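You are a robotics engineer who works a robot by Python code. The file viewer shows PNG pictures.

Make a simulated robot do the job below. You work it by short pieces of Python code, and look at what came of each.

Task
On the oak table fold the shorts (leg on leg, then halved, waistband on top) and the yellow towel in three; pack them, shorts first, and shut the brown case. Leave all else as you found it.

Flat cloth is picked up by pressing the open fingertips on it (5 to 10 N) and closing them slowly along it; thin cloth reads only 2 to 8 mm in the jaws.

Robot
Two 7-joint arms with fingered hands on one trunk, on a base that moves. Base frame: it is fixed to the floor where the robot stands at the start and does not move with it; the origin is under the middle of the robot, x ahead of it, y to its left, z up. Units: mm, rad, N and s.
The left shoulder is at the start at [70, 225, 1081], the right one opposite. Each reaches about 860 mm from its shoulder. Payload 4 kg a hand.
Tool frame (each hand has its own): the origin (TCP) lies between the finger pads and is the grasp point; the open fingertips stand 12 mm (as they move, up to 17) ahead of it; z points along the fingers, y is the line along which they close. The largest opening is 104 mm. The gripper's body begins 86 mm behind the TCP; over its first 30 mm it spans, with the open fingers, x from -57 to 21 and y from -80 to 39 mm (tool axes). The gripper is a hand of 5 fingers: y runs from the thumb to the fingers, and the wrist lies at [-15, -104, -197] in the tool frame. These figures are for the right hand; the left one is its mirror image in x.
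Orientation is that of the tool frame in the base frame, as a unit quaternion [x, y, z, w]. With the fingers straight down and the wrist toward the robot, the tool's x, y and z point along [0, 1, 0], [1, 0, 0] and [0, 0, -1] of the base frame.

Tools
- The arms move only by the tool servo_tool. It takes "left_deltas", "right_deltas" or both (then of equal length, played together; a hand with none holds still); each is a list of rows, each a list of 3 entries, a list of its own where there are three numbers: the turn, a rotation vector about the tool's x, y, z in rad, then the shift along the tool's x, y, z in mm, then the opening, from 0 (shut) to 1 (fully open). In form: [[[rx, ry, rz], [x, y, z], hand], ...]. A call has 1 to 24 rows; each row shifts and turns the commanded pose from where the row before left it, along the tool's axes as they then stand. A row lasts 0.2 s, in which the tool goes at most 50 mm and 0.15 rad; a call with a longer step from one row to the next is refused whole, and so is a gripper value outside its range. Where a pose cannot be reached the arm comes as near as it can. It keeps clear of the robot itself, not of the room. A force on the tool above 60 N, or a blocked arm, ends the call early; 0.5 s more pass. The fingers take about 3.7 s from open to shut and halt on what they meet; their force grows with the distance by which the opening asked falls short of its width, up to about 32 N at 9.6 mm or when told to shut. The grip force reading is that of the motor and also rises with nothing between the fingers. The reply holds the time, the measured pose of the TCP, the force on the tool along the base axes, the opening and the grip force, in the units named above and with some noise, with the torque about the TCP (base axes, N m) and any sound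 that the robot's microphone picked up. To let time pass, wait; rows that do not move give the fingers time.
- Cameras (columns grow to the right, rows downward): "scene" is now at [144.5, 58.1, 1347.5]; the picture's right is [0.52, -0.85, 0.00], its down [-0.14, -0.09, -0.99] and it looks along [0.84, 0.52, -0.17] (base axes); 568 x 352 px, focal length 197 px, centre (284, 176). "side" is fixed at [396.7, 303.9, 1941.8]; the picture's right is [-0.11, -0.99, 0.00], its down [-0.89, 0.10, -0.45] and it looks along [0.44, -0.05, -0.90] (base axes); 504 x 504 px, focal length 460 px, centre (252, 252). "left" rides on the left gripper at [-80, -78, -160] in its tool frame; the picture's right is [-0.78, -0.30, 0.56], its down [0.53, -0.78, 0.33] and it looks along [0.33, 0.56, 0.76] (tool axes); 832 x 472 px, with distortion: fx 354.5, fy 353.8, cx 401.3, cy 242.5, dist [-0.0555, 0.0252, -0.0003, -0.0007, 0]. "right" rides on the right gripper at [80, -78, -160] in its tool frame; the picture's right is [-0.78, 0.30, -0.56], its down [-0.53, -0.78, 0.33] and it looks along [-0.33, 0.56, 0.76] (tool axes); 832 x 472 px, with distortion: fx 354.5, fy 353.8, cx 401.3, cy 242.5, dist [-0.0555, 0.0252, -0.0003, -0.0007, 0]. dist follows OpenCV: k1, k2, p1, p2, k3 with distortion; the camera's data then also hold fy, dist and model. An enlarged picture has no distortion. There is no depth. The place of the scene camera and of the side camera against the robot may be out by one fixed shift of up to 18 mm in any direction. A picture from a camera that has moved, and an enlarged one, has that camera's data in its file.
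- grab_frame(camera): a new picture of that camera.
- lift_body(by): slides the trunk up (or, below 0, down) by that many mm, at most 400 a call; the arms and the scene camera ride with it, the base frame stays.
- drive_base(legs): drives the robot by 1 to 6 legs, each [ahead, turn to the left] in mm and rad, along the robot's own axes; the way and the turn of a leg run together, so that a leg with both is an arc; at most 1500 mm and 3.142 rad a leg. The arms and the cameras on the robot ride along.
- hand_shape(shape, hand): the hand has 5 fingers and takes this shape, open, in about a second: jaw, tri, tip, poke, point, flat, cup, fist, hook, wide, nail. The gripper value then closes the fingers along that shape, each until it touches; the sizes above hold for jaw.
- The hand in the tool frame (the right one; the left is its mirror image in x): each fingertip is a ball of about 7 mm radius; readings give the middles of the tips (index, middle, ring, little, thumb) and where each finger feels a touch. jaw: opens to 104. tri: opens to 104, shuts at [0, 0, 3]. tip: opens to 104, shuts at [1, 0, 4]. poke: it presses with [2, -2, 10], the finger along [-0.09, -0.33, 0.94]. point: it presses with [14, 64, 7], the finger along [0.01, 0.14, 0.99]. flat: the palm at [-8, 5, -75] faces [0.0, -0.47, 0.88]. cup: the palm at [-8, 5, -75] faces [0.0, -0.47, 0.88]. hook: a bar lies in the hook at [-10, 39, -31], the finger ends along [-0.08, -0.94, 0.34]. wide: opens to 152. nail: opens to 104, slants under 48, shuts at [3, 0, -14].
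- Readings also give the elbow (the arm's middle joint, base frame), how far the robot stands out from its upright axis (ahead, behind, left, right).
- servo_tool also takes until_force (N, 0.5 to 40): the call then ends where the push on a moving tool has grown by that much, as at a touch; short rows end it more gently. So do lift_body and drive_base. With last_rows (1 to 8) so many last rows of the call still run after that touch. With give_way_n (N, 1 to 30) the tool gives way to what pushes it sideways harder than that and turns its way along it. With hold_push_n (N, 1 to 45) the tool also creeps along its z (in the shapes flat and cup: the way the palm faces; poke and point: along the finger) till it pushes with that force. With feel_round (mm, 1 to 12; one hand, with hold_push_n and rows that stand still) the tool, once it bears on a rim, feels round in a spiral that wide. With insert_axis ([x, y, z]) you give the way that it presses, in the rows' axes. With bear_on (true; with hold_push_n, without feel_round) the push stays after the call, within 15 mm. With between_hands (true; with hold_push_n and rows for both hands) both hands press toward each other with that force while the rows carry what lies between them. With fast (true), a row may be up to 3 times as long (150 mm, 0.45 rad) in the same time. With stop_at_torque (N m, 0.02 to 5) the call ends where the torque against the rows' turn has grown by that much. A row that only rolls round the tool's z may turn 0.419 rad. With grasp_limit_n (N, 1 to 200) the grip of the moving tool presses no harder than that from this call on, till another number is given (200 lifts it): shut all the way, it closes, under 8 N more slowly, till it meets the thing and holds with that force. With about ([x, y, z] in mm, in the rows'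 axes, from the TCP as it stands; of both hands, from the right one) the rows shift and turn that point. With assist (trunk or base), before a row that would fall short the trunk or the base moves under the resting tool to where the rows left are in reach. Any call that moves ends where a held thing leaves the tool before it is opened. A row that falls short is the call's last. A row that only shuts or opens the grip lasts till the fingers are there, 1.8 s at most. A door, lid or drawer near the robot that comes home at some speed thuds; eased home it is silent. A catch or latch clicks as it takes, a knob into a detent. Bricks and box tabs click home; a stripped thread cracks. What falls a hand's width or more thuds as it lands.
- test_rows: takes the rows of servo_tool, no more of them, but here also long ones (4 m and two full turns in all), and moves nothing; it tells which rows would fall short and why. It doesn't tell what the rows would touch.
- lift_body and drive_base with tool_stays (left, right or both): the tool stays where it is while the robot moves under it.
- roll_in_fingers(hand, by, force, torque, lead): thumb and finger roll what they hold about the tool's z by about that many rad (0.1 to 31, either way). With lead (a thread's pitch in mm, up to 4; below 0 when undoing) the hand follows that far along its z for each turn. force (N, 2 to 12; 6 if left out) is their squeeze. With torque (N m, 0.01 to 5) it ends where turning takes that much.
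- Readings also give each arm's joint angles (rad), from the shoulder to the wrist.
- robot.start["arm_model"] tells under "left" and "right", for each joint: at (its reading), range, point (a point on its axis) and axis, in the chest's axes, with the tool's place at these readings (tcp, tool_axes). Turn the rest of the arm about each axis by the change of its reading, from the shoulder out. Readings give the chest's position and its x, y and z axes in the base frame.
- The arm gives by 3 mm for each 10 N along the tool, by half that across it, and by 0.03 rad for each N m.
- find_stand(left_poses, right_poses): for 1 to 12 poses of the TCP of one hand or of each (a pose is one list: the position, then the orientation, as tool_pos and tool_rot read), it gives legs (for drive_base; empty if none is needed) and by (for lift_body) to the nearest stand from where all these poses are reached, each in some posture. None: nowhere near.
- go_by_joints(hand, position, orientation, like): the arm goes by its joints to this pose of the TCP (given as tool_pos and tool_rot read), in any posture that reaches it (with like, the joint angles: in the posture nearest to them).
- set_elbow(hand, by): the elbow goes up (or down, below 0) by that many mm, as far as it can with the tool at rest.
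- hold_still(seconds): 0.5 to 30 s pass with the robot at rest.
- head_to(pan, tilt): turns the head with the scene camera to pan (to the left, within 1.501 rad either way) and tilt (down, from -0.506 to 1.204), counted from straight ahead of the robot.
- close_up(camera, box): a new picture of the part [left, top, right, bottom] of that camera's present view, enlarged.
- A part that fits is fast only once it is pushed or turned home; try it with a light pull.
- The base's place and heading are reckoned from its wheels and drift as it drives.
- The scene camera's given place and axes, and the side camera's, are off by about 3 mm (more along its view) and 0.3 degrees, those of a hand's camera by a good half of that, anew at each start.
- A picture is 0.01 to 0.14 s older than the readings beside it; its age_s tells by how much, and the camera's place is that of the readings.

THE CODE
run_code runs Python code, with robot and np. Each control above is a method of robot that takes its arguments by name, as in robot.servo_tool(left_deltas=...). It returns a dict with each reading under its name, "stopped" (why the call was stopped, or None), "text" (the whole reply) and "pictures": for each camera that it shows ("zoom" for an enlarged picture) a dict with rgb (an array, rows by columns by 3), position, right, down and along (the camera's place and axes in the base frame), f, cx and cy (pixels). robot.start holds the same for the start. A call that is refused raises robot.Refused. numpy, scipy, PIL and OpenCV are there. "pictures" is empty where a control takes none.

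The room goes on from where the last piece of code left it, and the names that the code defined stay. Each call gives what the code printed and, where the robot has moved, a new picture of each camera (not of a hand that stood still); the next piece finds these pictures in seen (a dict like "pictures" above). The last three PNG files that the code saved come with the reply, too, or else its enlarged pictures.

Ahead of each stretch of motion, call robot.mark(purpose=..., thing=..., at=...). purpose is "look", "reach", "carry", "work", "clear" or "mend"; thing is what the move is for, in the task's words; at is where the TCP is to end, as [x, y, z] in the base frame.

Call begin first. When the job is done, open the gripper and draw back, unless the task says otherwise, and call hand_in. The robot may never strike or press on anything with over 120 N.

Request:
begin()

```text
The code runs in /workdir/runs/start0.
time: 0.0
left_tool_pos: [646.8, 225.5, 1310.9]
left_tool_rot: [0.707, 0.707, 0.001, -0.001]
left_contact_force: [0.0, 0.0, 0.0]
left_wrist_torque: [0.0, 0.0, 0.0]
left_grip_width: 103.7
left_grasp_force: 0.1
left_shape: jaw
left_fingertips: [[-5.3, 57.9, 3.5], [10.5, 58.1, 4.3], [28.6, 60.4, -0.4], [43.0, 58.1, -19.6], [0.2, -59.1, 2.2]]
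left_joint angles: [2.182, 0.145, -0.766, 0.358, 0.794, -1.792, 0.106]
left_elbow: [331.0, 259.0, 1281.0]
right_tool_pos: [439.9, 35.9, 1311.4]
right_tool_rot: [0.707, 0.707, 0.0, -0.001]
right_contact_force: [0.0, 0.0, 0.0]
right_wrist_torque: [0.0, 0.0, 0.0]
right_grip_width: 103.7
right_grasp_force: 0.0
right_shape: jaw
right_fingertips: [[6.0, 58.2, 3.3], [-10.2, 59.1, 3.6], [-28.3, 58.8, 0.8], [-43.6, 56.7, -18.4], [0.0, -59.2, 2.0]]
right_joint angles: [2.653, 0.094, -1.684, 1.143, -1.145, 1.688, -2.091]
right_elbow: [227.0, -236.0, 1372.0]
trunk travel left (down, up): [-576.0, 364.0]
robot x, y, heading: [-1.0, -2.5, -0.001]
stands out: [720.0, 270.0, 330.0, 310.0]
chest position: [0.2, 0.1, 1081.1]
chest axes: [[1.0, 0.0, -0.0002], [0.0, 1.0, -0.0001], [0.0002, 0.0001, 1.0]]
head pan, tilt: [0.552, 0.169]
at 0 s; pictures: scene, right, left, side
```

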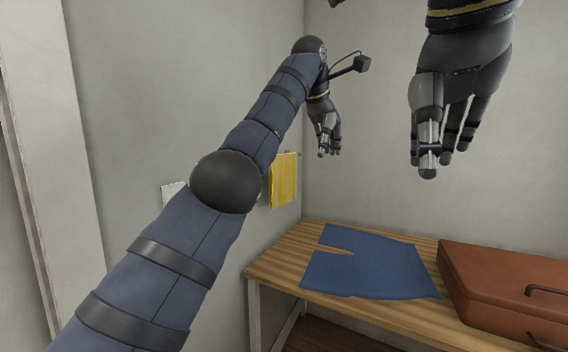

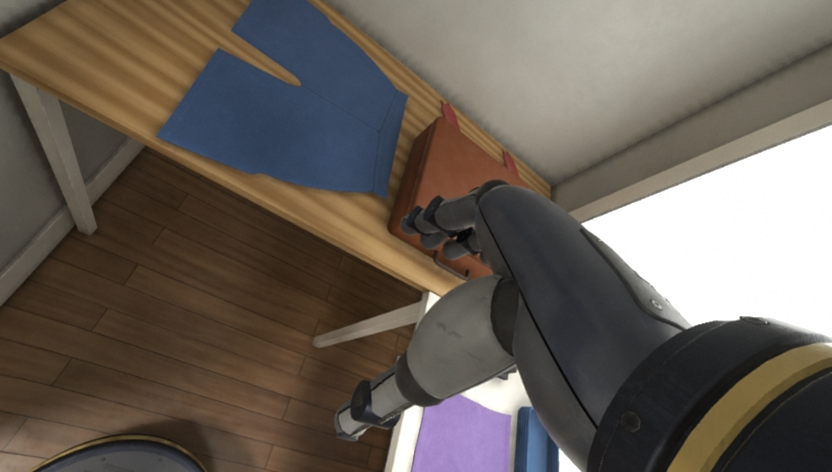

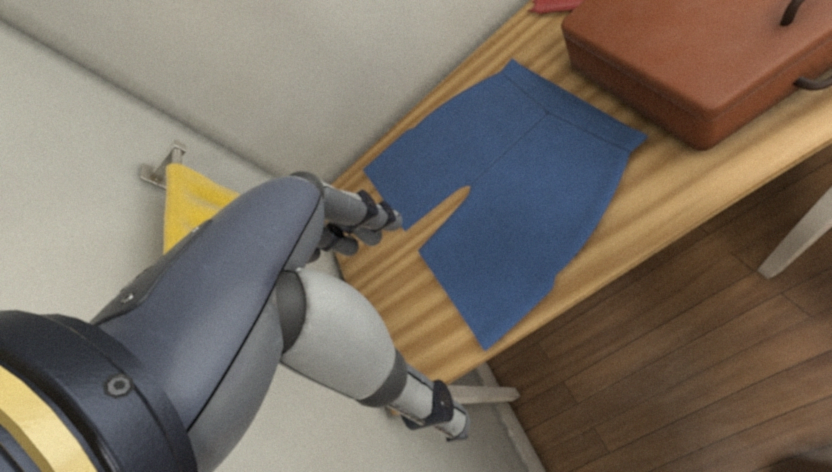

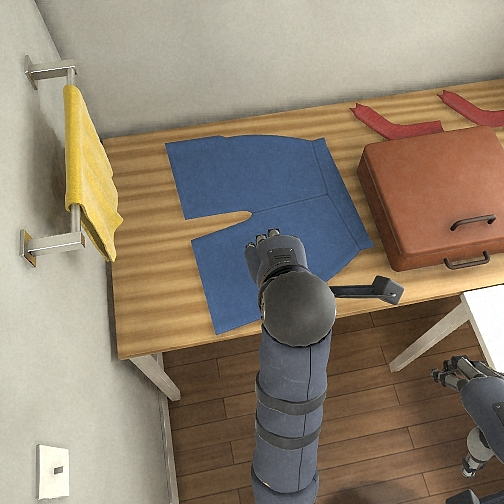

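```python
import json
for k,v in robot.start.items():
    if k not in ('pictures','text'):
        print(k, v)
for k,p in robot.start['pictures'].items():
    print(k, {a:(b if a!='rgb' else b.shape) for a,b in p.items()})
print([m for m in dir(robot) if not m.startswith('_')])
```

```text
stopped None
time 0.0
left_tool_pos [646.8, 225.5, 1310.9]
left_tool_rot [0.707, 0.707, 0.001, -0.001]
left_contact_force [0.0, 0.0, 0.0]
left_wrist_torque [0.0, 0.0, 0.0]
left_grip_width 103.7
left_grasp_force 0.1
left_shape jaw
left_fingertips [[-5.3, 57.9, 3.5], [10.5, 58.1, 4.3], [28.6, 60.4, -0.4], [43.0, 58.1, -19.6], [0.2, -59.1, 2.2]]
left_joint angles [2.182, 0.145, -0.766, 0.358, 0.794, -1.792, 0.106]
left_elbow [331.0, 259.0, 1281.0]
right_tool_pos [439.9, 35.9, 1311.4]
right_tool_rot [0.707, 0.707, 0.0, -0.001]
right_contact_force [0.0, 0.0, 0.0]
right_wrist_torque [0.0, 0.0, 0.0]
right_grip_width 103.7
right_grasp_force 0.0
right_shape jaw
right_fingertips [[6.0, 58.2, 3.3], [-10.2, 59.1, 3.6], [-28.3, 58.8, 0.8], [-43.6, 56.7, -18.4], [0.0, -59.2, 2.0]]
right_joint angles [2.653, 0.094, -1.684, 1.143, -1.145, 1.688, -2.091]
right_elbow [227.0, -236.0, 1372.0]
trunk travel left (down, up) [-576.0, 364.0]
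robot x, y, heading [-1.0, -2.5, -0.001]
stands out [720.0, 270.0, 330.0, 310.0]
chest position [0.2, 0.1, 1081.1]
chest axes [[1.0, 0.0, -0.0002], [0.0, 1.0, -0.0001], [0.0002, 0.0001, 1.0]]
head pan, tilt [0.552, 0.169]
arm_model {'left': {'at': [2.18166, 0.14469, -0.76603, 0.35797, 0.79378, -1.79158, 0.10681], 'range': [[-1.15192, 2.96706], [-0.40143, 2.56563], [-2.56563, 2.56563], [0.03491, 2.51327], [-2.86234, 2.86234], [-2.00713, 2.00713], [-3.00197, 3.00197]], 'point': [[69.8, 154.9, 0.1], [69.8, 224.9, 0.1], [150.0, 239.2, 56.3], [330.6, 258.8, 200.4], [406.3, 262.2, 267.5], [541.8, 240.0, 427.4], [574.9, 240.1, 383.5]], 'axis': [[0.0, -1.0, -0.0001], [-0.5737, -0.0001, 0.8191], [-0.8105, -0.1442, -0.5677], [0.4829, -0.7131, -0.5082], [-0.6429, 0.1054, -0.7587], [-0.0853, -0.9942, -0.0658], [-0.6019, -0.0012, 0.7986]], 'slides': [False, False, False, False, False, False, False], 'tcp': [646.3, 225.3, 230.2], 'tool_axes': [[0.0003, 1.0, 0.0016], [1.0, -0.0003, 0.0001], [0.0001, 0.0016, -1.0]]}, 'right': {'at': [2.65273, 0.0946, -1.68477, 1.14319, -1.14511, 1.68721, -2.0916], 'range': [[-1.15192, 2.96706], [-0.40143, 2.56563], [-2.56563, 2.56563], [0.03491, 2.51327], [-2.86234, 2.86234], [-2.00713, 2.00713], [-3.00197, 3.00197]], 'point': [[69.8, -155.1, 0.1], [69.8, -225.1, 0.1], [116.1, -234.4, 87.1], [226.9, -236.5, 290.7], [266.5, -161.0, 345.3], [335.1, 20.4, 427.8], [368.1, 20.5, 383.9]], 'axis': [[0.0, -1.0, -0.0001], [0.8829, 0.0, -0.4695], [0.4674, -0.0945, 0.879], [-0.8722, 0.1131, 0.4759], [0.3253, 0.8608, 0.3914], [-0.693, 0.4986, -0.5207], [0.6012, 0.0012, -0.7991]], 'slides': [False, False, False, False, False, False, False], 'tcp': [439.4, 35.7, 230.5], 'tool_axes': [[0.0002, 1.0, 0.0017], [1.0, -0.0002, -0.0007], [-0.0007, 0.0017, -1.0]]}}
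scene {'position': array([ 144.5,   58.1, 1347.5]), 'right': array([ 0.5246, -0.8513,  0.    ]), 'down': array([-0.1437, -0.0885, -0.9857]), 'along': array([ 0.8391,  0.5171, -0.1688]), 'f': 197.3, 'cx': 284.0, 'cy': 176.0, 'age_s': 0.027, 'rgb': (352, 568, 3)}
right {'position': array([ 362.4,  115.3, 1472.2]), 'right': array([ 0.2962, -0.777 ,  0.5555]), 'down': array([-0.7773, -0.5341, -0.3326]), 'along': array([ 0.5551, -0.3332, -0.7621]), 'f': 354.5, 'cx': 401.3, 'cy': 242.5, 'fy': 353.8, 'dist': array([-0.0555,  0.0252, -0.0003, -0.0007,  0.    ]), 'model': 'radial', 'age_s': 0.027, 'rgb': (472, 832, 3)}
left {'position': array([ 568.9,  145.5, 1471. ]), 'right': array([-0.2964, -0.7751, -0.558 ]), 'down': array([-0.7765,  0.5357, -0.3317]), 'along': array([ 0.556 ,  0.335 , -0.7607]), 'f': 354.5, 'cx': 401.3, 'cy': 242.5, 'fy': 353.8, 'dist': array([-0.0555,  0.0252, -0.0003, -0.0007,  0.    ]), 'model': 'radial', 'age_s': 0.043, 'rgb': (472, 832, 3)}
side {'position': array([ 396.7,  303.9, 1941.8]), 'right': array([-0.1064, -0.9943,  0.    ]), 'down': array([-0.8904,  0.0953, -0.4451]), 'along': array([ 0.4425, -0.0473, -0.8955]), 'f': 460.3, 'cx': 252.0, 'cy': 252.0, 'age_s': 0.031, 'rgb': (504, 504, 3)}
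['Refused', 'start']
at 0 s; pictures: none, as the robot has not moved
```

```python
from PIL import Image
import cv2, os
def save(p,name,scale=1):
    im=Image.fromarray(p['rgb'] if isinstance(p,dict) else p)
    if scale!=1: im=im.resize((int(im.width*scale),int(im.height*scale)),Image.LANCZOS)
    im.save(name)
Z={}
def cu(cam,box,name=None):
    r=robot.close_up(camera=cam,box=box)
    p=r['pictures']['zoom']
    if name: Z[name]=p; save(p,name+'.png')
    return p
p=cu('side',[0,30,252,282],'z1'); print({a:(b if a!='rgb' else b.shape) for a,b in p.items()})
p=cu('side',[140,110,390,360],'z2')
p=cu('side',[304,80,504,280],'z3')
```

```text
{'position': array([ 396.7,  303.9, 1941.8]), 'right': array([-0.1064, -0.9943,  0.    ]), 'down': array([-0.8904,  0.0953, -0.4451]), 'along': array([ 0.4425, -0.0473, -0.8955]), 'f': 920.5, 'cx': 504.0, 'cy': 444.0, 'age_s': 0.031, 'rgb': (504, 504, 3)}
at 0 s; pictures: z1.png, z2.png, z3.png
```

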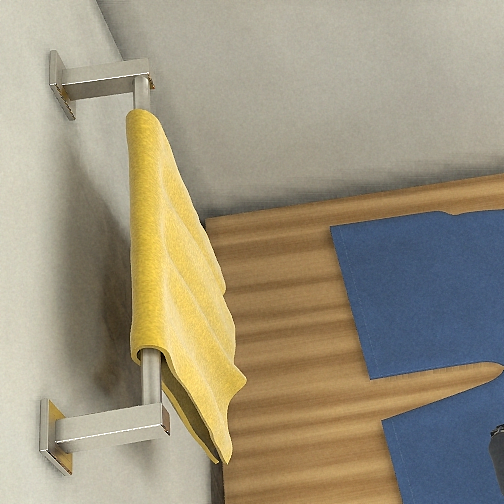

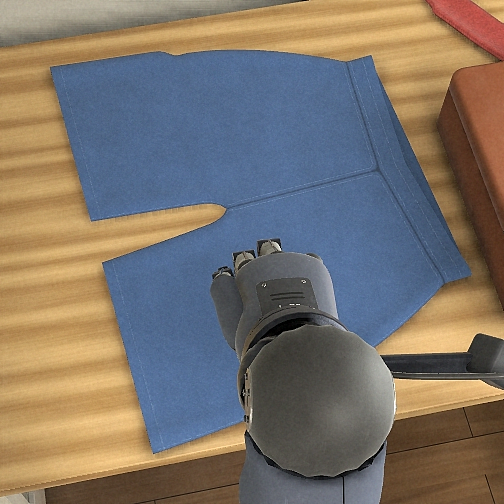

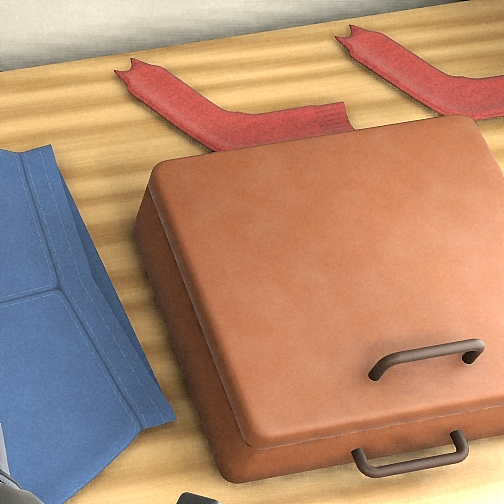

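```python
from scipy.spatial.transform import Rotation as R
S0=robot.start['pictures']
robot.mark(purpose='look',thing='oak table and brown case',at=[439.9,35.9,1311.4])
r=robot.head_to(pan=-0.35,tilt=0.6)
print(r['text'])
g=robot.grab_frame(camera='scene'); SC1=g['pictures']['scene']; save(SC1,'sc1.png',2)
```

```text
time: 1.6
left_tool_pos: [646.8, 225.5, 1310.9]
left_tool_rot: [0.707, 0.707, 0.001, -0.001]
left_contact_force: [0.0, -0.1, -0.2]
left_wrist_torque: [0.01, 0.0, 0.01]
left_grip_width: 103.7
left_grasp_force: 0.1
left_shape: jaw
left_fingertips: [[-5.3, 57.9, 3.5], [10.5, 58.1, 4.3], [28.6, 60.4, -0.4], [43.0, 58.1, -19.6], [0.2, -59.1, 2.2]]
left_joint angles: [2.182, 0.145, -0.766, 0.358, 0.794, -1.792, 0.106]
left_elbow: [331.0, 259.0, 1281.0]
right_tool_pos: [439.9, 35.9, 1311.4]
right_tool_rot: [0.707, 0.707, 0.0, -0.001]
right_contact_force: [0.2, 0.1, 0.1]
right_wrist_torque: [-0.02, 0.02, -0.01]
right_grip_width: 103.7
right_grasp_force: 0.2
right_shape: jaw
right_fingertips: [[6.0, 58.2, 3.3], [-10.2, 59.1, 3.6], [-28.3, 58.8, 0.8], [-43.6, 56.7, -18.4], [0.0, -59.2, 2.0]]
right_joint angles: [2.653, 0.094, -1.684, 1.143, -1.145, 1.688, -2.091]
right_elbow: [227.0, -236.0, 1372.0]
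trunk travel left (down, up): [-576.0, 364.0]
robot x, y, heading: [-1.0, -2.5, -0.001]
stands out: [720.0, 270.0, 330.0, 310.0]
chest position: [0.2, 0.1, 1081.1]
chest axes: [[1.0, 0.0, -0.0002], [0.0, 1.0, -0.0001], [0.0002, 0.0001, 1.0]]
head pan, tilt: [-0.351, 0.6]
at 2 s; pictures: scene, side, sc1.png
```

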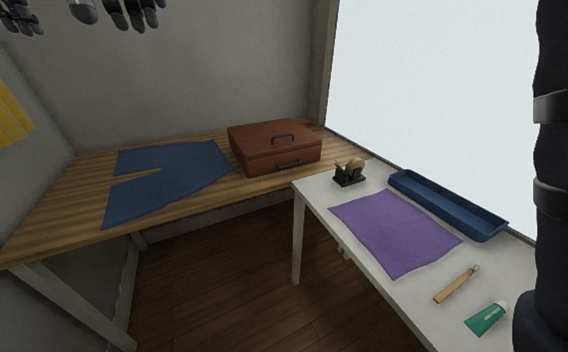

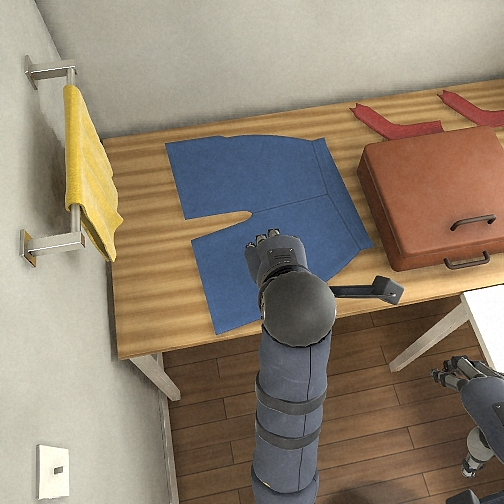

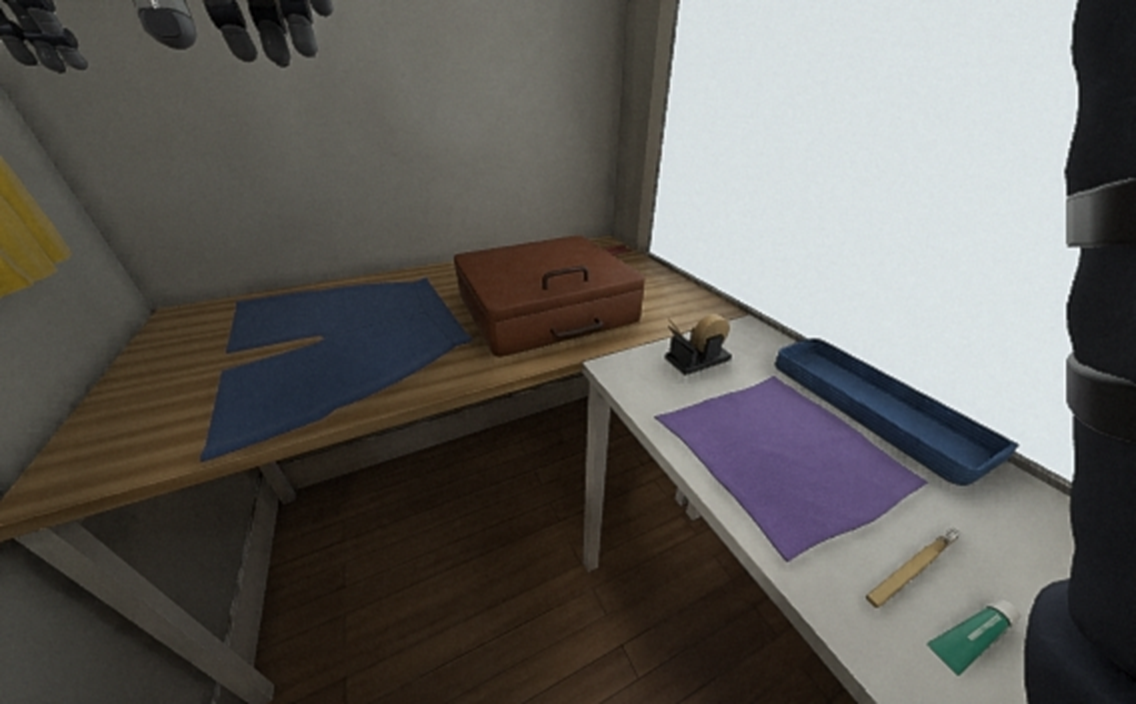

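```python
def ray(p,u,v):
    if 'dist' in p and p['dist'] is not None and np.any(np.array(p['dist'])!=0):
        K=np.array([[p['f'],0,p['cx']],[0,p.get('fy',p['f']),p['cy']],[0,0,1]])
        x,y=cv2.undistortPoints(np.array([[[u,v]]],float),K,np.array(p['dist'],float))[0,0]
    else:
        x=(u-p['cx'])/p['f']; y=(v-p['cy'])/p.get('fy',p['f'])
    d=np.array(p['along'])+x*np.array(p['right'])+y*np.array(p['down'])
    return np.array(p['position'],float), d/np.linalg.norm(d)
def onz(p,u,v,z):
    o,d=ray(p,u,v); return o+d*(z-o[2])/d[2]
def onplane(p,u,v,n,c):
    o,d=ray(p,u,v); n=np.array(n,float); return o+d*(c-o@n)/(d@n)
def tri(*obs):
    A=np.zeros((3,3)); b=np.zeros(3); rs=[]
    for p,u,v in obs:
        o,d=ray(p,u,v); M=np.eye(3)-np.outer(d,d); A+=M; b+=M@o; rs.append((o,M))
    X=np.linalg.solve(A,b)
    return X.round(1),[round(float(np.linalg.norm(M@(X-o))),1) for o,M in rs]
def proj(p,X):
    X=np.atleast_2d(np.array(X,float))-np.array(p['position'])
    x=X@p['right']/(X@p['along']); y=X@p['down']/(X@p['along'])
    if 'dist' in p and p['dist'] is not None:
        k1,k2,p1,p2,k3=p['dist']; r2=x*x+y*y; s=1+k1*r2+k2*r2*r2+k3*r2**3
        x,y=x*s+2*p1*x*y+p2*(r2+2*x*x), y*s+p1*(r2+2*y*y)+2*p2*x*y
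    return np.stack([p['f']*x+p['cx'],p.get('fy',p['f'])*y+p['cy']],1)
np.set_printoptions(suppress=True,precision=3,linewidth=160)
p=cu('scene',[215,100,345,181],'z4'); print(p['rgb'].shape)
p=cu('scene',[85,125,245,235],'z5'); print(p['rgb'].shape)
p=cu('scene',[270,100,400,200],'z6'); print(p['rgb'].shape)
```

```text
(352, 568, 3)
(352, 568, 3)
(352, 568, 3)
at 2 s; pictures: z4.png, z5.png, z6.png
```

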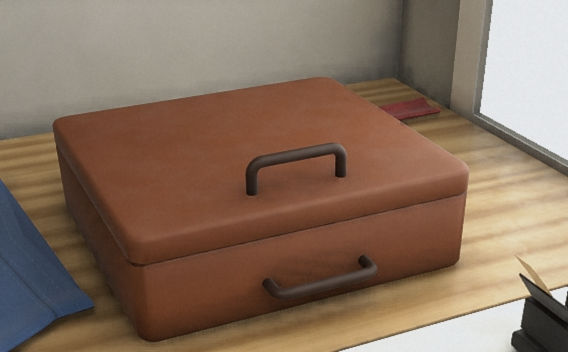

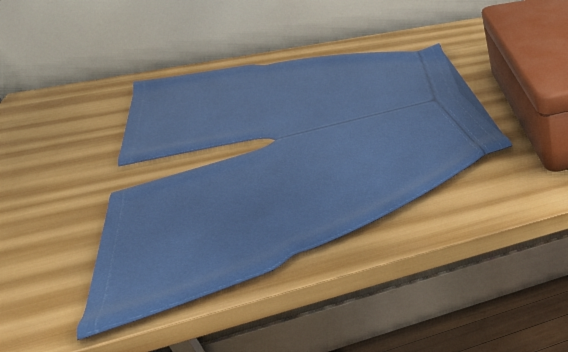

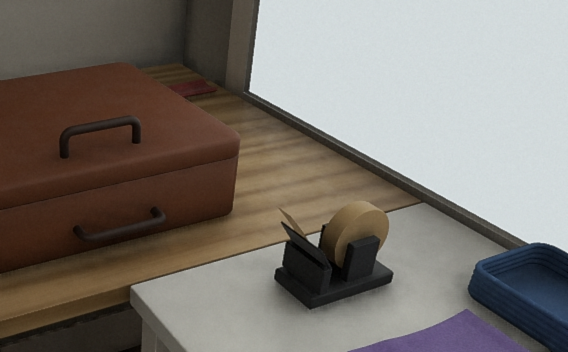

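```python
L0=S0['left'];R0=S0['right'];SD=S0['side']
pts={
 'hem far outer':[(Z['z2'],51,67),(Z['z5'],134,83),(L0,364,170)],
 'hem far inner':[(Z['z2'],91,220),(Z['z5'],118,165),(R0,231,31)],
 'hem near inner':[(Z['z2'],103,262),(Z['z5'],111,193),(L0,419,251),(R0,219,48)],
 'hem near outer':[(Z['z2'],153,452),(Z['z5'],77,339),(L0,486,350),(R0,157,136)],
 'crotch':[(Z['z2'],226,210),(Z['z5'],275,140),(L0,470,186),(R0,301,85)],
 'waist far':[(Z['z2'],371,55),(Z['z5'],439,44),(L0,512,59),(R0,408,96)],
 'waist near':[(Z['z2'],470,276),(Z['z5'],512,146),(L0,647,135),(R0,388,198)],
 'lid handle foot L':[(Z['z3'],376,378),(Z['z4'],252,193)],
 'lid handle foot R':[(Z['z3'],469,360),(Z['z4'],341,175)],
 'lid handle top L':[(Z['z3'],388,360),(Z['z4'],256,162)],
 'lid handle top R':[(Z['z3'],479,344),(Z['z4'],338,149)],
 'front handle foot L':[(Z['z3'],357,452),(Z['z4'],268,283)],
 'front handle foot R':[(Z['z3'],456,434),(Z['z4'],364,259)],
 'table front-left':[(SD,118,358),(R0,0,40)],
 'table back-left':[(Z['z1'],205,219),(Z['z5'],7,94)],
 'white corner':[(SD,461,291),(Z['z6'],131,286)],
}
for k,v in pts.items():
    print(k,tri(*v), 'hands only:', tri(*[o for o in v if o[0] is L0 or o[0] is R0]) if sum(o[0] is L0 or o[0] is R0 for o in v)==2 else '')
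```

```text
hem far outer (array([1357.2,  473.2,  807.2]), [4.4, 6.1, 6.2]) hands only: 
hem far inner (array([1080.1,  422.7,  803.9]), [3.2, 4.4, 5.8]) hands only: 
hem near inner (array([1009.3,  408.6,  804.1]), [4.6, 6.4, 4.2, 3.4]) hands only: (array([1005.4,  404. ,  805.7]), [0.2, 0.2])
hem near outer (array([733.2, 357.6, 808.4]), [3.2, 5.6, 4.3, 2.9]) hands only: (array([733.2, 354.4, 806.6]), [0.7, 0.7])
crotch (array([1077.4,  229.2,  804.4]), [2.3, 3.1, 3.4, 3.0]) hands only: (array([1087.5,  228.9,  791.1]), [1.5, 1.5])
waist far (array([1319.8,  -19.6,  816.3]), [4.9, 3.7, 2.9, 5.2]) hands only: (array([1330.2,  -22.8,  803.5]), [1.6, 1.6])
waist near (array([935.9, -92.9, 810.2]), [2.8, 2.1, 1.7, 3.2]) hands only: (array([939.9, -97.2, 805. ]), [0.6, 0.6])
lid handle foot L (array([ 905.6, -260.3,  927.1]), [0.4, 0.4]) hands only: 
lid handle foot R (array([ 916.4, -360.9,  926.3]), [0.1, 0.1]) hands only: 
lid handle top L (array([ 909.7, -264.5,  956.6]), [2.2, 2.2]) hands only: 
lid handle top R (array([ 918.2, -357.8,  955. ]), [0.1, 0.1]) hands only: 
front handle foot L (array([ 862.6, -260.4,  845.3]), [0.5, 0.5]) hands only: 
front handle foot R (array([ 871.4, -370.3,  846.8]), [1.1, 1.1]) hands only: 
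table front-left (array([710.4, 594.2, 819.2]), [13.5, 13.5]) hands only: 
table back-left (array([1402.2,  671.8,  801. ]), [2.6, 2.6]) hands only: 
white corner (array([ 788.9, -302.4,  795. ]), [2.9, 2.9]) hands only:
at 2 s; pictures: none, as the robot has not moved
```

```python
p=cu('left',[100,110,330,290],'z7'); print(p['rgb'].shape)
p=cu('left',[490,0,832,194],'z8'); print(p['rgb'].shape)
p=cu('right',[330,70,620,310],'z9'); print(p['rgb'].shape)
```

```text
(474, 832, 3)
(474, 832, 3)
(474, 832, 3)
at 2 s; pictures: z7.png, z8.png, z9.png
```

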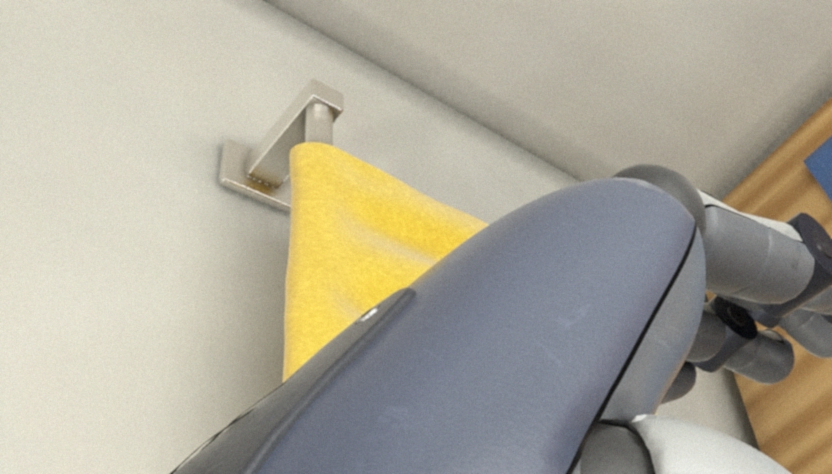

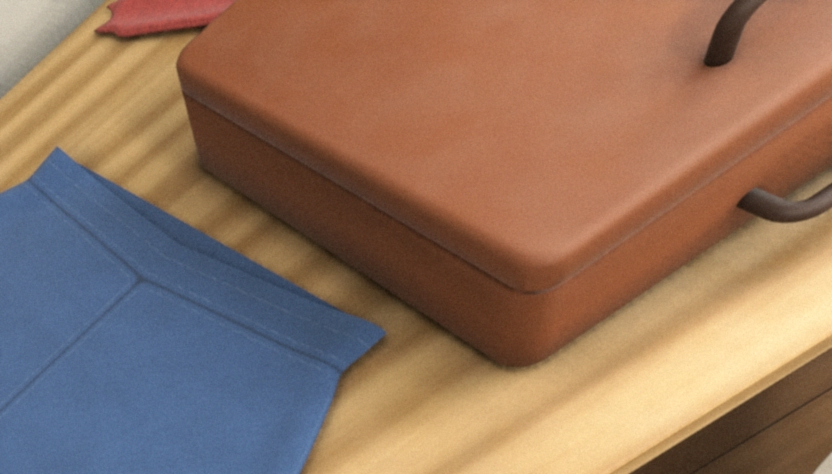

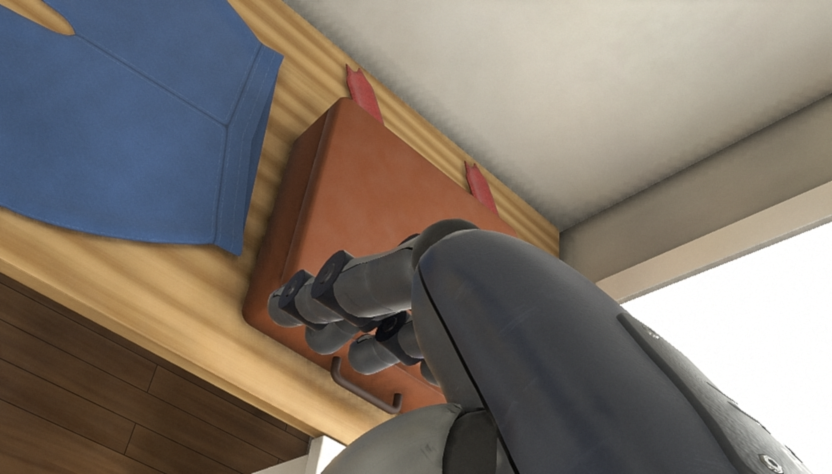

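```python
from scipy.optimize import least_squares
def camof(p):
    pos=np.array(p['position'])
    if np.linalg.norm(pos-np.array(SD['position']))<1: return 'side'
    if abs(pos[2]-1340)<40 and pos[0]<200: return 'scene'
    return 'hand'
pts2={
 'hem far outer':[(Z['z2'],51,67),(Z['z5'],134,83),(Z['z7'],804,161)][:2]+[(L0,364,170)],
 'hem far inner':[(Z['z2'],91,220),(Z['z5'],118,165),(R0,231,31)],
 'hem near inner':[(Z['z2'],103,262),(Z['z5'],111,193),(L0,419,251),(R0,219,48)],
 'hem near outer':[(Z['z2'],153,452),(Z['z5'],77,339),(L0,486,350),(R0,157,136)],
 'crotch':[(Z['z2'],226,210),(Z['z5'],275,140),(L0,470,186),(Z['z9'],75,34)],
 'waist far':[(Z['z2'],371,55),(Z['z5'],439,44),(Z['z8'],57,147),(Z['z9'],283,56)],
 'waist near':[(Z['z2'],470,276),(Z['z5'],512,146),(Z['z8'],385,333),(Z['z9'],240,255)],
 'waist seam':[(Z['z2'],377,170),(Z['z5'],434,99),(Z['z8'],141,279),(Z['z9'],228,124)],
 'lid handle foot L':[(Z['z3'],376,378),(Z['z4'],252,193),(Z['z8'],717,60)],
 'front handle foot L':[(Z['z3'],357,452),(Z['z4'],268,283),(Z['z8'],745,199),(Z['z9'],336,358)],
 'front handle foot R':[(Z['z3'],456,434),(Z['z4'],364,259),(Z['z9'],398,395)],
 'sock tip':[(Z['z3'],113,71),(Z['z8'],95,31),(Z['z9'],347,65)],
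 'white corner':[(SD,461,291),(Z['z6'],131,286),(Z['z9'],324,436)],
}
def shifted(p,s1,s2):
    c=camof(p); q=dict(p)
    if c=='side': q['position']=np.array(p['position'])+s1
    if c=='scene': q['position']=np.array(p['position'])+s2
    return q
def res(x,same):
    s1=x[:3]; s2=x[:3] if same else x[3:6]
    out=[]
    for k,v in pts2.items():
        ob=[(shifted(p,s1,s2),u,w) for p,u,w in v]
        A=np.zeros((3,3)); b=np.zeros(3); rs=[]
        for p,u,w in ob:
            o,d=ray(p,u,w); M=np.eye(3)-np.outer(d,d); A+=M; b+=M@o; rs.append((o,M))
        X=np.linalg.solve(A,b)
        for o,M in rs: out+=list(M@(X-o))
    return np.array(out)
for same in (True,False):
    f=least_squares(res,np.zeros(6),args=(same,))
    print(same,f.x,np.sqrt(np.mean(f.fun**2)))
    s1=f.x[:3]; s2=s1 if same else f.x[3:]
    for k,v in pts2.items(): print('  ',k,tri(*[(shifted(p,s1,s2),u,w) for p,u,w in v]))
```

```text
True [ 2.142 -4.197 -9.58   0.     0.     0.   ] 1.1992472487100574
   hem far outer (array([1360.4,  471.2,  799.5]), [4.0, 4.5, 0.6])
   hem far inner (array([1082.4,  420.4,  796.9]), [2.7, 2.1, 0.8])
   hem near inner (array([1012.4,  407.5,  797. ]), [3.8, 3.8, 1.1, 1.0])
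   hem near outer (array([735.5, 356.6, 800.7]), [2.5, 2.7, 1.3, 1.0])
   crotch (array([1081.9,  227.5,  796.1]), [1.3, 1.3, 1.7, 0.9])
   waist far (array([1325.3,  -22.8,  808.8]), [2.0, 1.9, 2.0, 2.2])
   waist near (array([938.6, -95.1, 800.5]), [0.9, 0.7, 1.6, 1.5])
   waist seam (array([1122.6,    1.3,  801. ]), [0.6, 1.1, 1.5, 2.3])
   lid handle foot L (array([ 908.4, -264.6,  917.2]), [0.6, 0.4, 0.5])
   front handle foot L (array([ 864.8, -263.8,  835.3]), [0.4, 1.4, 1.0, 2.8])
   front handle foot R (array([ 874.2, -373.9,  836. ]), [0.3, 2.3, 2.4])
   sock tip (array([1450.8, -132.5,  793.3]), [1.2, 1.7, 0.7])
   white corner (array([ 788.3, -306.5,  786.2]), [3.9, 2.9, 3.4])
False [ -1.123  -2.547  -6.073   9.694  -3.842 -12.062] 0.9009090976701257
   hem far outer (array([1362.7,  471.8,  798. ]), [2.0, 2.1, 0.6])
   hem far inner (array([1083.1,  420.4,  796.6]), [0.4, 0.9, 1.1])
   hem near inner (array([1012.5,  407.4,  797.1]), [1.3, 0.8, 1.3, 0.9])
   hem near outer (array([735. , 355.9, 802.4]), [1.0, 1.0, 1.1, 0.8])
   crotch (array([1081.3,  227.3,  796.9]), [1.8, 0.8, 1.7, 0.9])
   waist far (array([1324.3,  -22.4,  809.6]), [1.6, 1.7, 2.2, 2.2])
   waist near (array([935.8, -93.8, 804.2]), [1.4, 0.5, 1.5, 1.1])
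   waist seam (array([1120.8,    1.8,  802.9]), [1.3, 0.9, 1.5, 2.0])
   lid handle foot L (array([ 905.8, -262.2,  920.3]), [1.7, 1.4, 1.1])
   front handle foot L (array([ 861.7, -260.9,  839.9]), [1.3, 0.6, 1.1, 2.5])
   front handle foot R (array([ 869.8, -369.3,  841.6]), [1.4, 0.9, 2.2])
   sock tip (array([1451. , -132.4,  793.2]), [1.4, 1.8, 0.7])
   white corner (array([ 783.6, -301.7,  793.8]), [3.3, 2.1, 3.4])
at 2 s; pictures: none, as the robot has not moved
```

```python
SH1=np.array([-0.5,-3,-7.]); SH2=np.array([8,-4,-11.5])
def fix(p,cam):
    q=dict(p)
    if cam=='side': q['position']=np.array(p['position'])+SH1
    if cam=='scene': q['position']=np.array(p['position'])+SH2
    return q
def ortho(p,z,xr=(650,1500),yr=(-650,750),s=1.0,grid=100,name=None,marks=()):
    W=int((yr[1]-yr[0])*s); H=int((xr[1]-xr[0])*s)
    yy=yr[1]-(np.arange(W)+.5)/s; xx=xr[1]-(np.arange(H)+.5)/s
    Y,X=np.meshgrid(yy,xx)
    P=np.stack([X.ravel(),Y.ravel(),np.full(X.size,z)],1)
    uv=proj(p,P).astype(np.float32)
    front=((P-np.array(p['position']))@p['along'])>1
    uv[~front]=-10
    im=cv2.remap(p['rgb'],uv[:,0].reshape(H,W),uv[:,1].reshape(H,W),cv2.INTER_CUBIC)
    im=np.ascontiguousarray(im)
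    if grid:
        ov=im.copy()
        for x in range(int(np.ceil(xr[0]/grid)*grid),int(xr[1]),grid):
            r=int((xr[1]-x)*s); cv2.line(ov,(0,r),(W,r),(255,255,255),1)
        for y in range(int(np.ceil(yr[0]/grid)*grid),int(yr[1]),grid):
            c=int((yr[1]-y)*s); cv2.line(ov,(c,0),(c,H),(255,255,255),1)
        im=cv2.addWeighted(ov,.35,im,.65,0)
        for x in range(int(np.ceil(xr[0]/grid)*grid),int(xr[1]),grid):
            r=int((xr[1]-x)*s); cv2.putText(im,str(x),(2,r-2),cv2.FONT_HERSHEY_SIMPLEX,.4,(255,0,0),1)
        for y in range(int(np.ceil(yr[0]/grid)*grid),int(yr[1]),grid):
            c=int((yr[1]-y)*s); cv2.putText(im,str(y),(c+2,12),cv2.FONT_HERSHEY_SIMPLEX,.4,(255,0,0),1)
    for m in marks:
        cv2.circle(im,(int((yr[1]-m[1])*s),int((xr[1]-m[0])*s)),4,(255,0,255),1)
    if name: Image.fromarray(im).save(name)
    return im
ortho(fix(SD,'side'),796,xr=(600,1550),yr=(-550,750),name='o1.png')
ortho(fix(SC1,'scene'),796,xr=(200,1550),yr=(-900,750),s=0.7,name='o2.png')
save(S0['scene']['rgb'][130:230,240:340],'t0.png',7)
```

```text
at 2 s; pictures: o1.png, o2.png, t0.png
```

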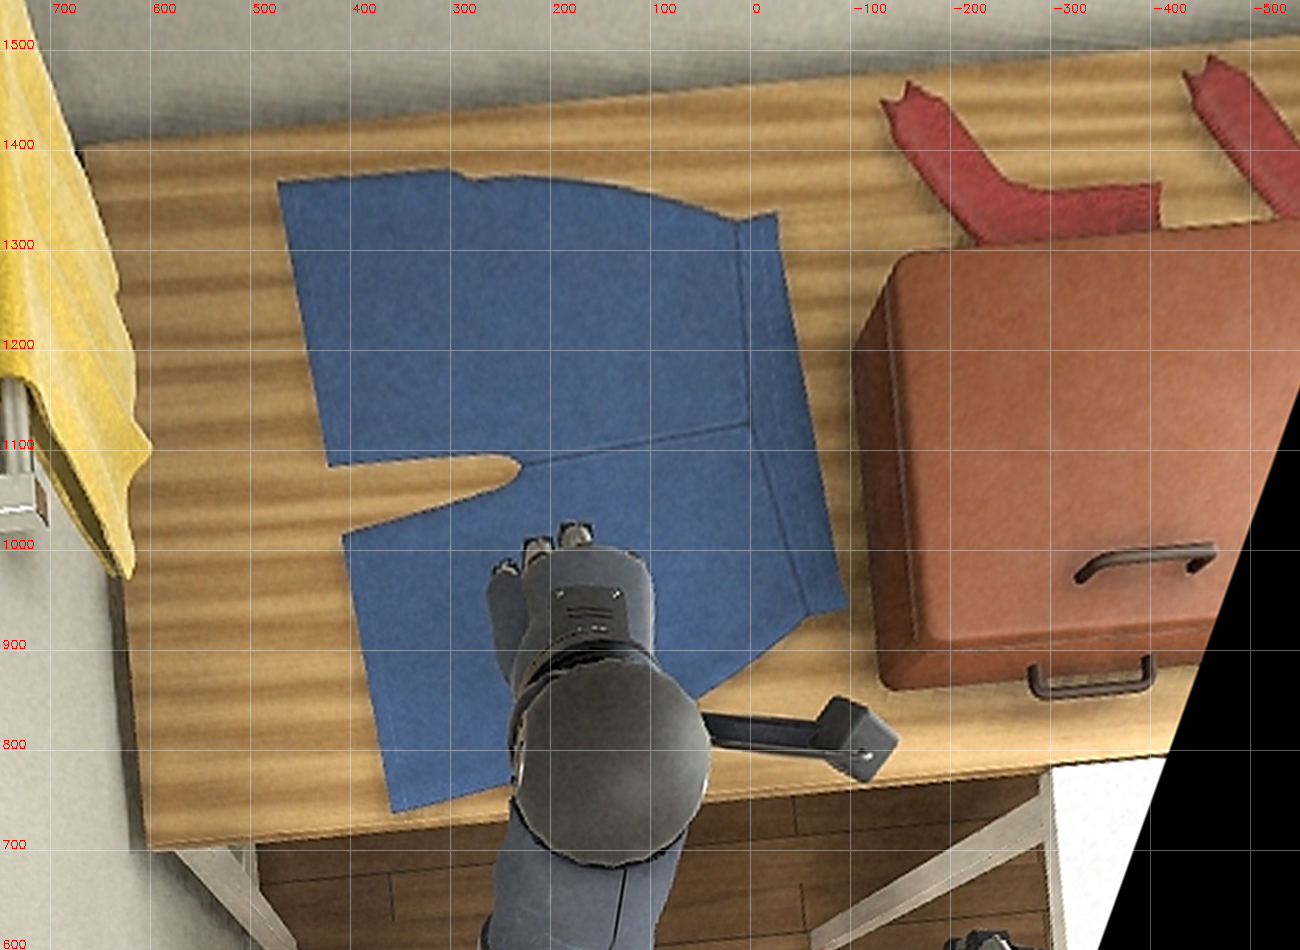

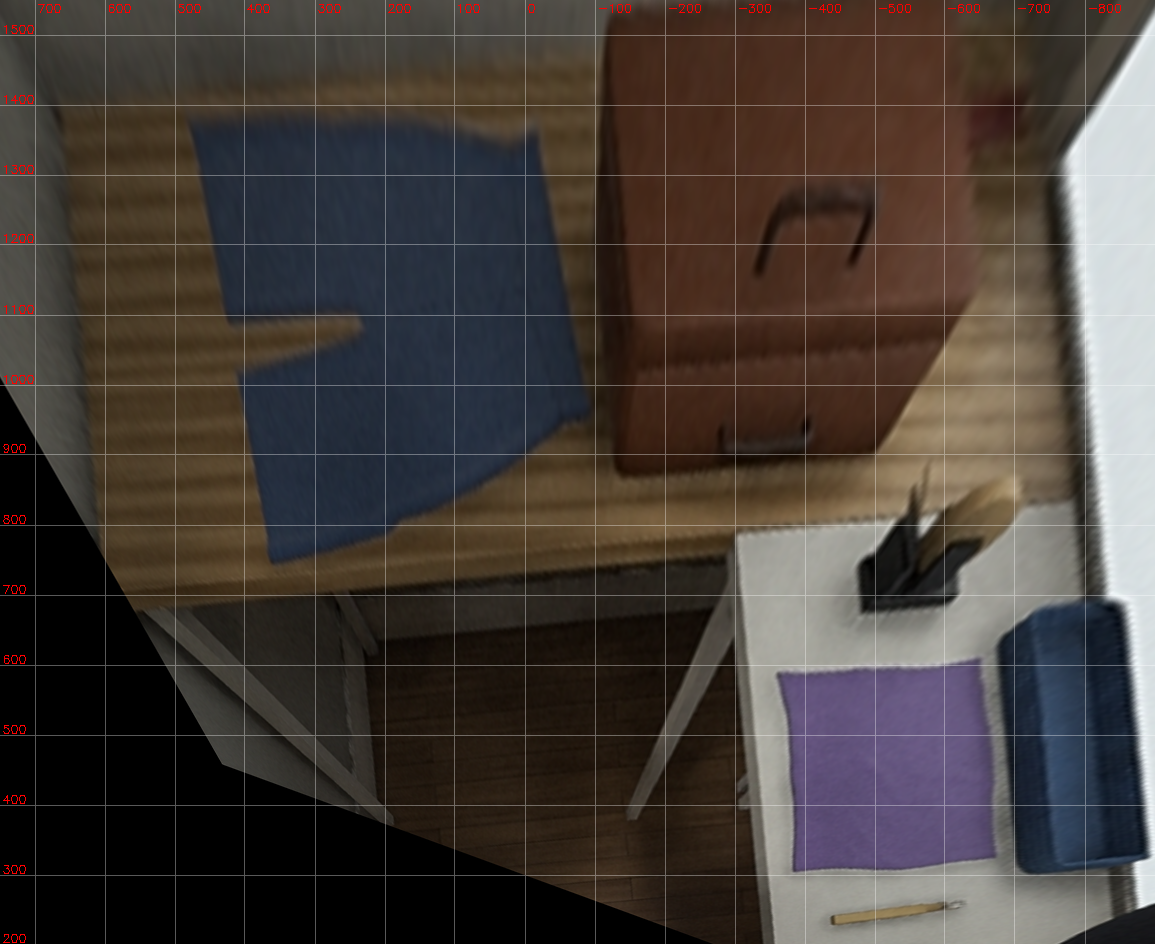

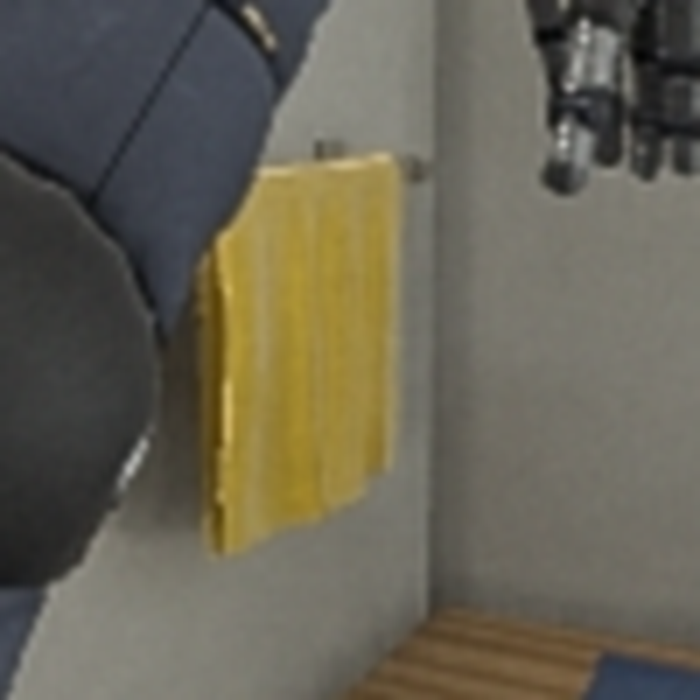

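```python
sc0=fix(S0['scene'],'scene'); z1=fix(Z['z1'],'side'); z3=fix(Z['z3'],'side'); z4=fix(Z['z4'],'scene')
def t0(u,v): return (sc0,240+(u+.5)/7-.5,130+(v+.5)/7-.5)
print('far post tip',tri((z1,141,72),(Z['z7'],322,100),t0(420,165)))
print('towel top far',tri((z1,141,112),(Z['z7'],313,146),t0(395,157)))
print('towel bottom near front',tri((z1,227,462),t0(228,557)))
print('towel bottom near back',tri((z1,214,462),t0(207,545)))
print('towel bottom far',tri((z1,203,222),t0(390,470)))
print('plate far',tri((z1,53,52),(Z['z7'],224,140),t0(320,143)))
for nm,(u,v) in dict(nearpost=(150,416),toweltopnear=(149,350),farpost=(141,72),toweltopfar=(141,112)).items():
    print(nm,[onz(z1,u,v,z).round(0) for z in (1290,1310,1330)])
# case
print('lid FL',tri((z3,251,441),(z4,132,251),(Z['z8'],540,262)))
print('lid BL',tri((z3,155,163),(z4,55,120),(Z['z8'],178,60),(Z['z9'],341,98)))
print('lid BR',tri((z3,473,116),(z4,326,77)))
print('lid FR',onz(z4,469,168,915))
print('base FL',onz(z3,226,481,796),onz(z4,146,341,796),onz(Z['z8'],520,366,796))
print('base FR',onz(z4,459,261,796))
print('base BL',onz(z3,133,232,796),onz(z4,66,205,796),onz(Z['z8'],200,165,796))
print('seam FL',tri((z4,135,265),(Z['z8'],532,293),(z3,249,449)))
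p=cu('side',[10,180,130,300],'z10')
p=cu('side',[10,40,130,160],'z11')
```

```text
far post tip (array([1179. ,  582.4, 1272.8]), [2.4, 0.8, 1.7])
towel top far (array([1115.3,  573.5, 1281. ]), [4.3, 1.9, 3.6])
towel bottom near front (array([ 851.8,  551. , 1036.7]), [2.5, 2.5])
towel bottom near back (array([ 849. ,  564. , 1043.5]), [1.1, 1.1])
towel bottom far (array([1207.7,  610.1, 1002.9]), [10.1, 10.1])
plate far (array([1192.3,  671.1, 1292.1]), [6.1, 8.3, 12.7])
nearpost [array([ 769.,  544., 1290.]), array([ 758.,  536., 1310.]), array([ 746.,  529., 1330.])]
toweltopnear [array([ 832.,  549., 1290.]), array([ 818.,  541., 1310.]), array([ 805.,  533., 1330.])]
farpost [array([1157.,  577., 1290.]), array([1133.,  568., 1310.]), array([1110.,  560., 1330.])]
toweltopfar [array([1103.,  573., 1290.]), array([1081.,  565., 1310.]), array([1059.,  556., 1330.])]
lid FL (array([ 860.2, -132.8,  904.6]), [5.0, 2.8, 7.8])
lid BL (array([1200.6, -104.6,  909.4]), [3.0, 2.0, 2.8, 5.1])
lid BR (array([1223.6, -470. ,  918.3]), [4.7, 4.7])
lid FR [ 893.753 -499.865  915.   ]
base FL [ 861.323 -134.572  796.   ] [ 866.313 -134.274  796.   ] [ 861.742 -137.428  796.   ]
base FR [ 901.065 -505.801  796.   ]
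base BL [1193.552 -102.942  796.   ] [1204.302  -99.195  796.   ] [1196.653 -102.234  796.   ]
seam FL (array([ 856.7, -131.4,  889.3]), [0.2, 1.7, 1.7])
at 2 s; pictures: z10.png, z11.png
```

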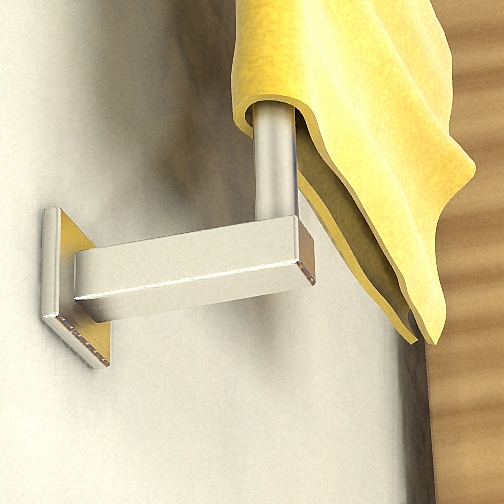

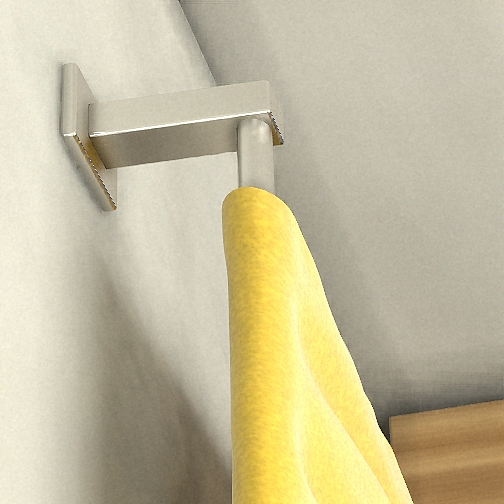

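```python
A=0.088
U=np.array([np.cos(A),np.sin(A),0]); V=np.array([-np.sin(A),np.cos(A),0]); Zv=np.array([0,0,1.])
def W(u,v,z): return u*U+v*V+z*Zv
def uv(P): P=np.array(P,float); return np.array([P@U,P@V,P[2]]).round(1)
R0d=R.from_matrix(np.array([[0,1,0],[1,0,0],[0,0,-1.]]).T)
def ori(yaw=0,pitch=0,roll=0):
    # yaw: heading of tool y against room u; pitch>0: fingers point forward; roll about tool y
    return R.from_rotvec([0,0,A+yaw])*R.from_rotvec([0,-pitch,0])*R0d*R.from_rotvec([0,roll,0])
ST=dict(robot.start)
def upd(r):
    for k,v in r.items():
        if k not in('pictures','text'): ST[k]=v
    return r
def pose(h): return np.array(ST[h+'_tool_pos'],float),R.from_quat(ST[h+'_tool_rot'])
def P7(p,r): return list(map(float,p))+list(map(float,r.as_quat()))
print(ori(0,0.5).as_matrix())
for uL,uR in ((1365,1295),(1390,1320)):
    r=robot.find_stand(left_poses=[P7(W(uL,320,808),ori(0.09))],right_poses=[P7(W(uR,-110,808),ori(0.09))])
    print(r['text'])
```

```text
[[-0.088  0.874  0.478]
 [ 0.996  0.077  0.042]
 [-0.     0.479 -0.878]]
legs: [[0.0, 0.11], [679.2, 0.0], [0.0, -0.11]]
by: 0.0
legs: [[0.0, 0.321], [711.5, 0.0], [0.0, -0.321]]
by: 0.0
at 2 s; pictures: scene, side
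```

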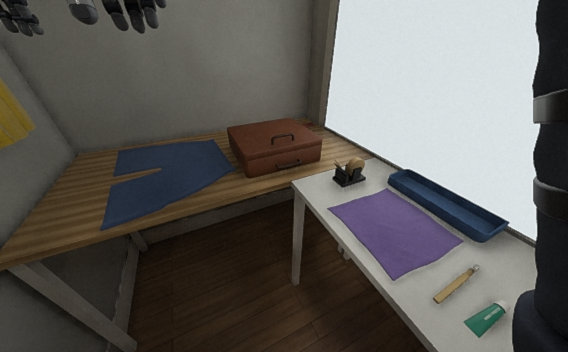

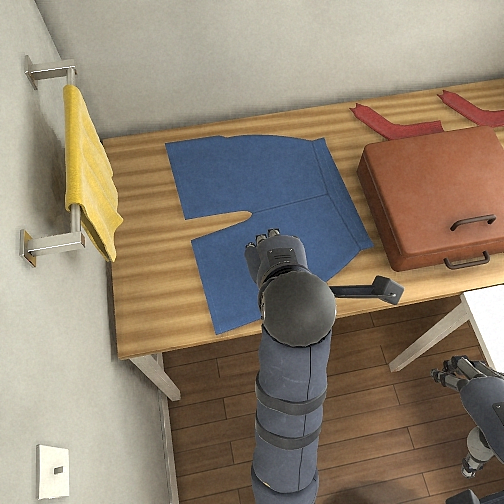

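```python
robot.mark(purpose='look',thing='room between the robot and the oak table',at=[439.9,35.9,1311.4])
r=upd(robot.head_to(pan=0.0,tilt=1.2))
g=robot.grab_frame(camera='scene'); SC2=g['pictures']['scene']; save(SC2,'sc1.png',2)
print({a:(b if a!='rgb' else b.shape) for a,b in SC2.items()})
```

```text
{'position': array([ 112.7,    0.1, 1249.5]), 'right': array([ 0., -1.,  0.]), 'down': array([-0.932, -0.   , -0.363]), 'along': array([ 0.363,  0.   , -0.932]), 'f': 197.3, 'cx': 284.0, 'cy': 176.0, 'age_s': 0.031, 'rgb': (352, 568, 3)}
at 3 s; pictures: scene, side, sc1.png
```

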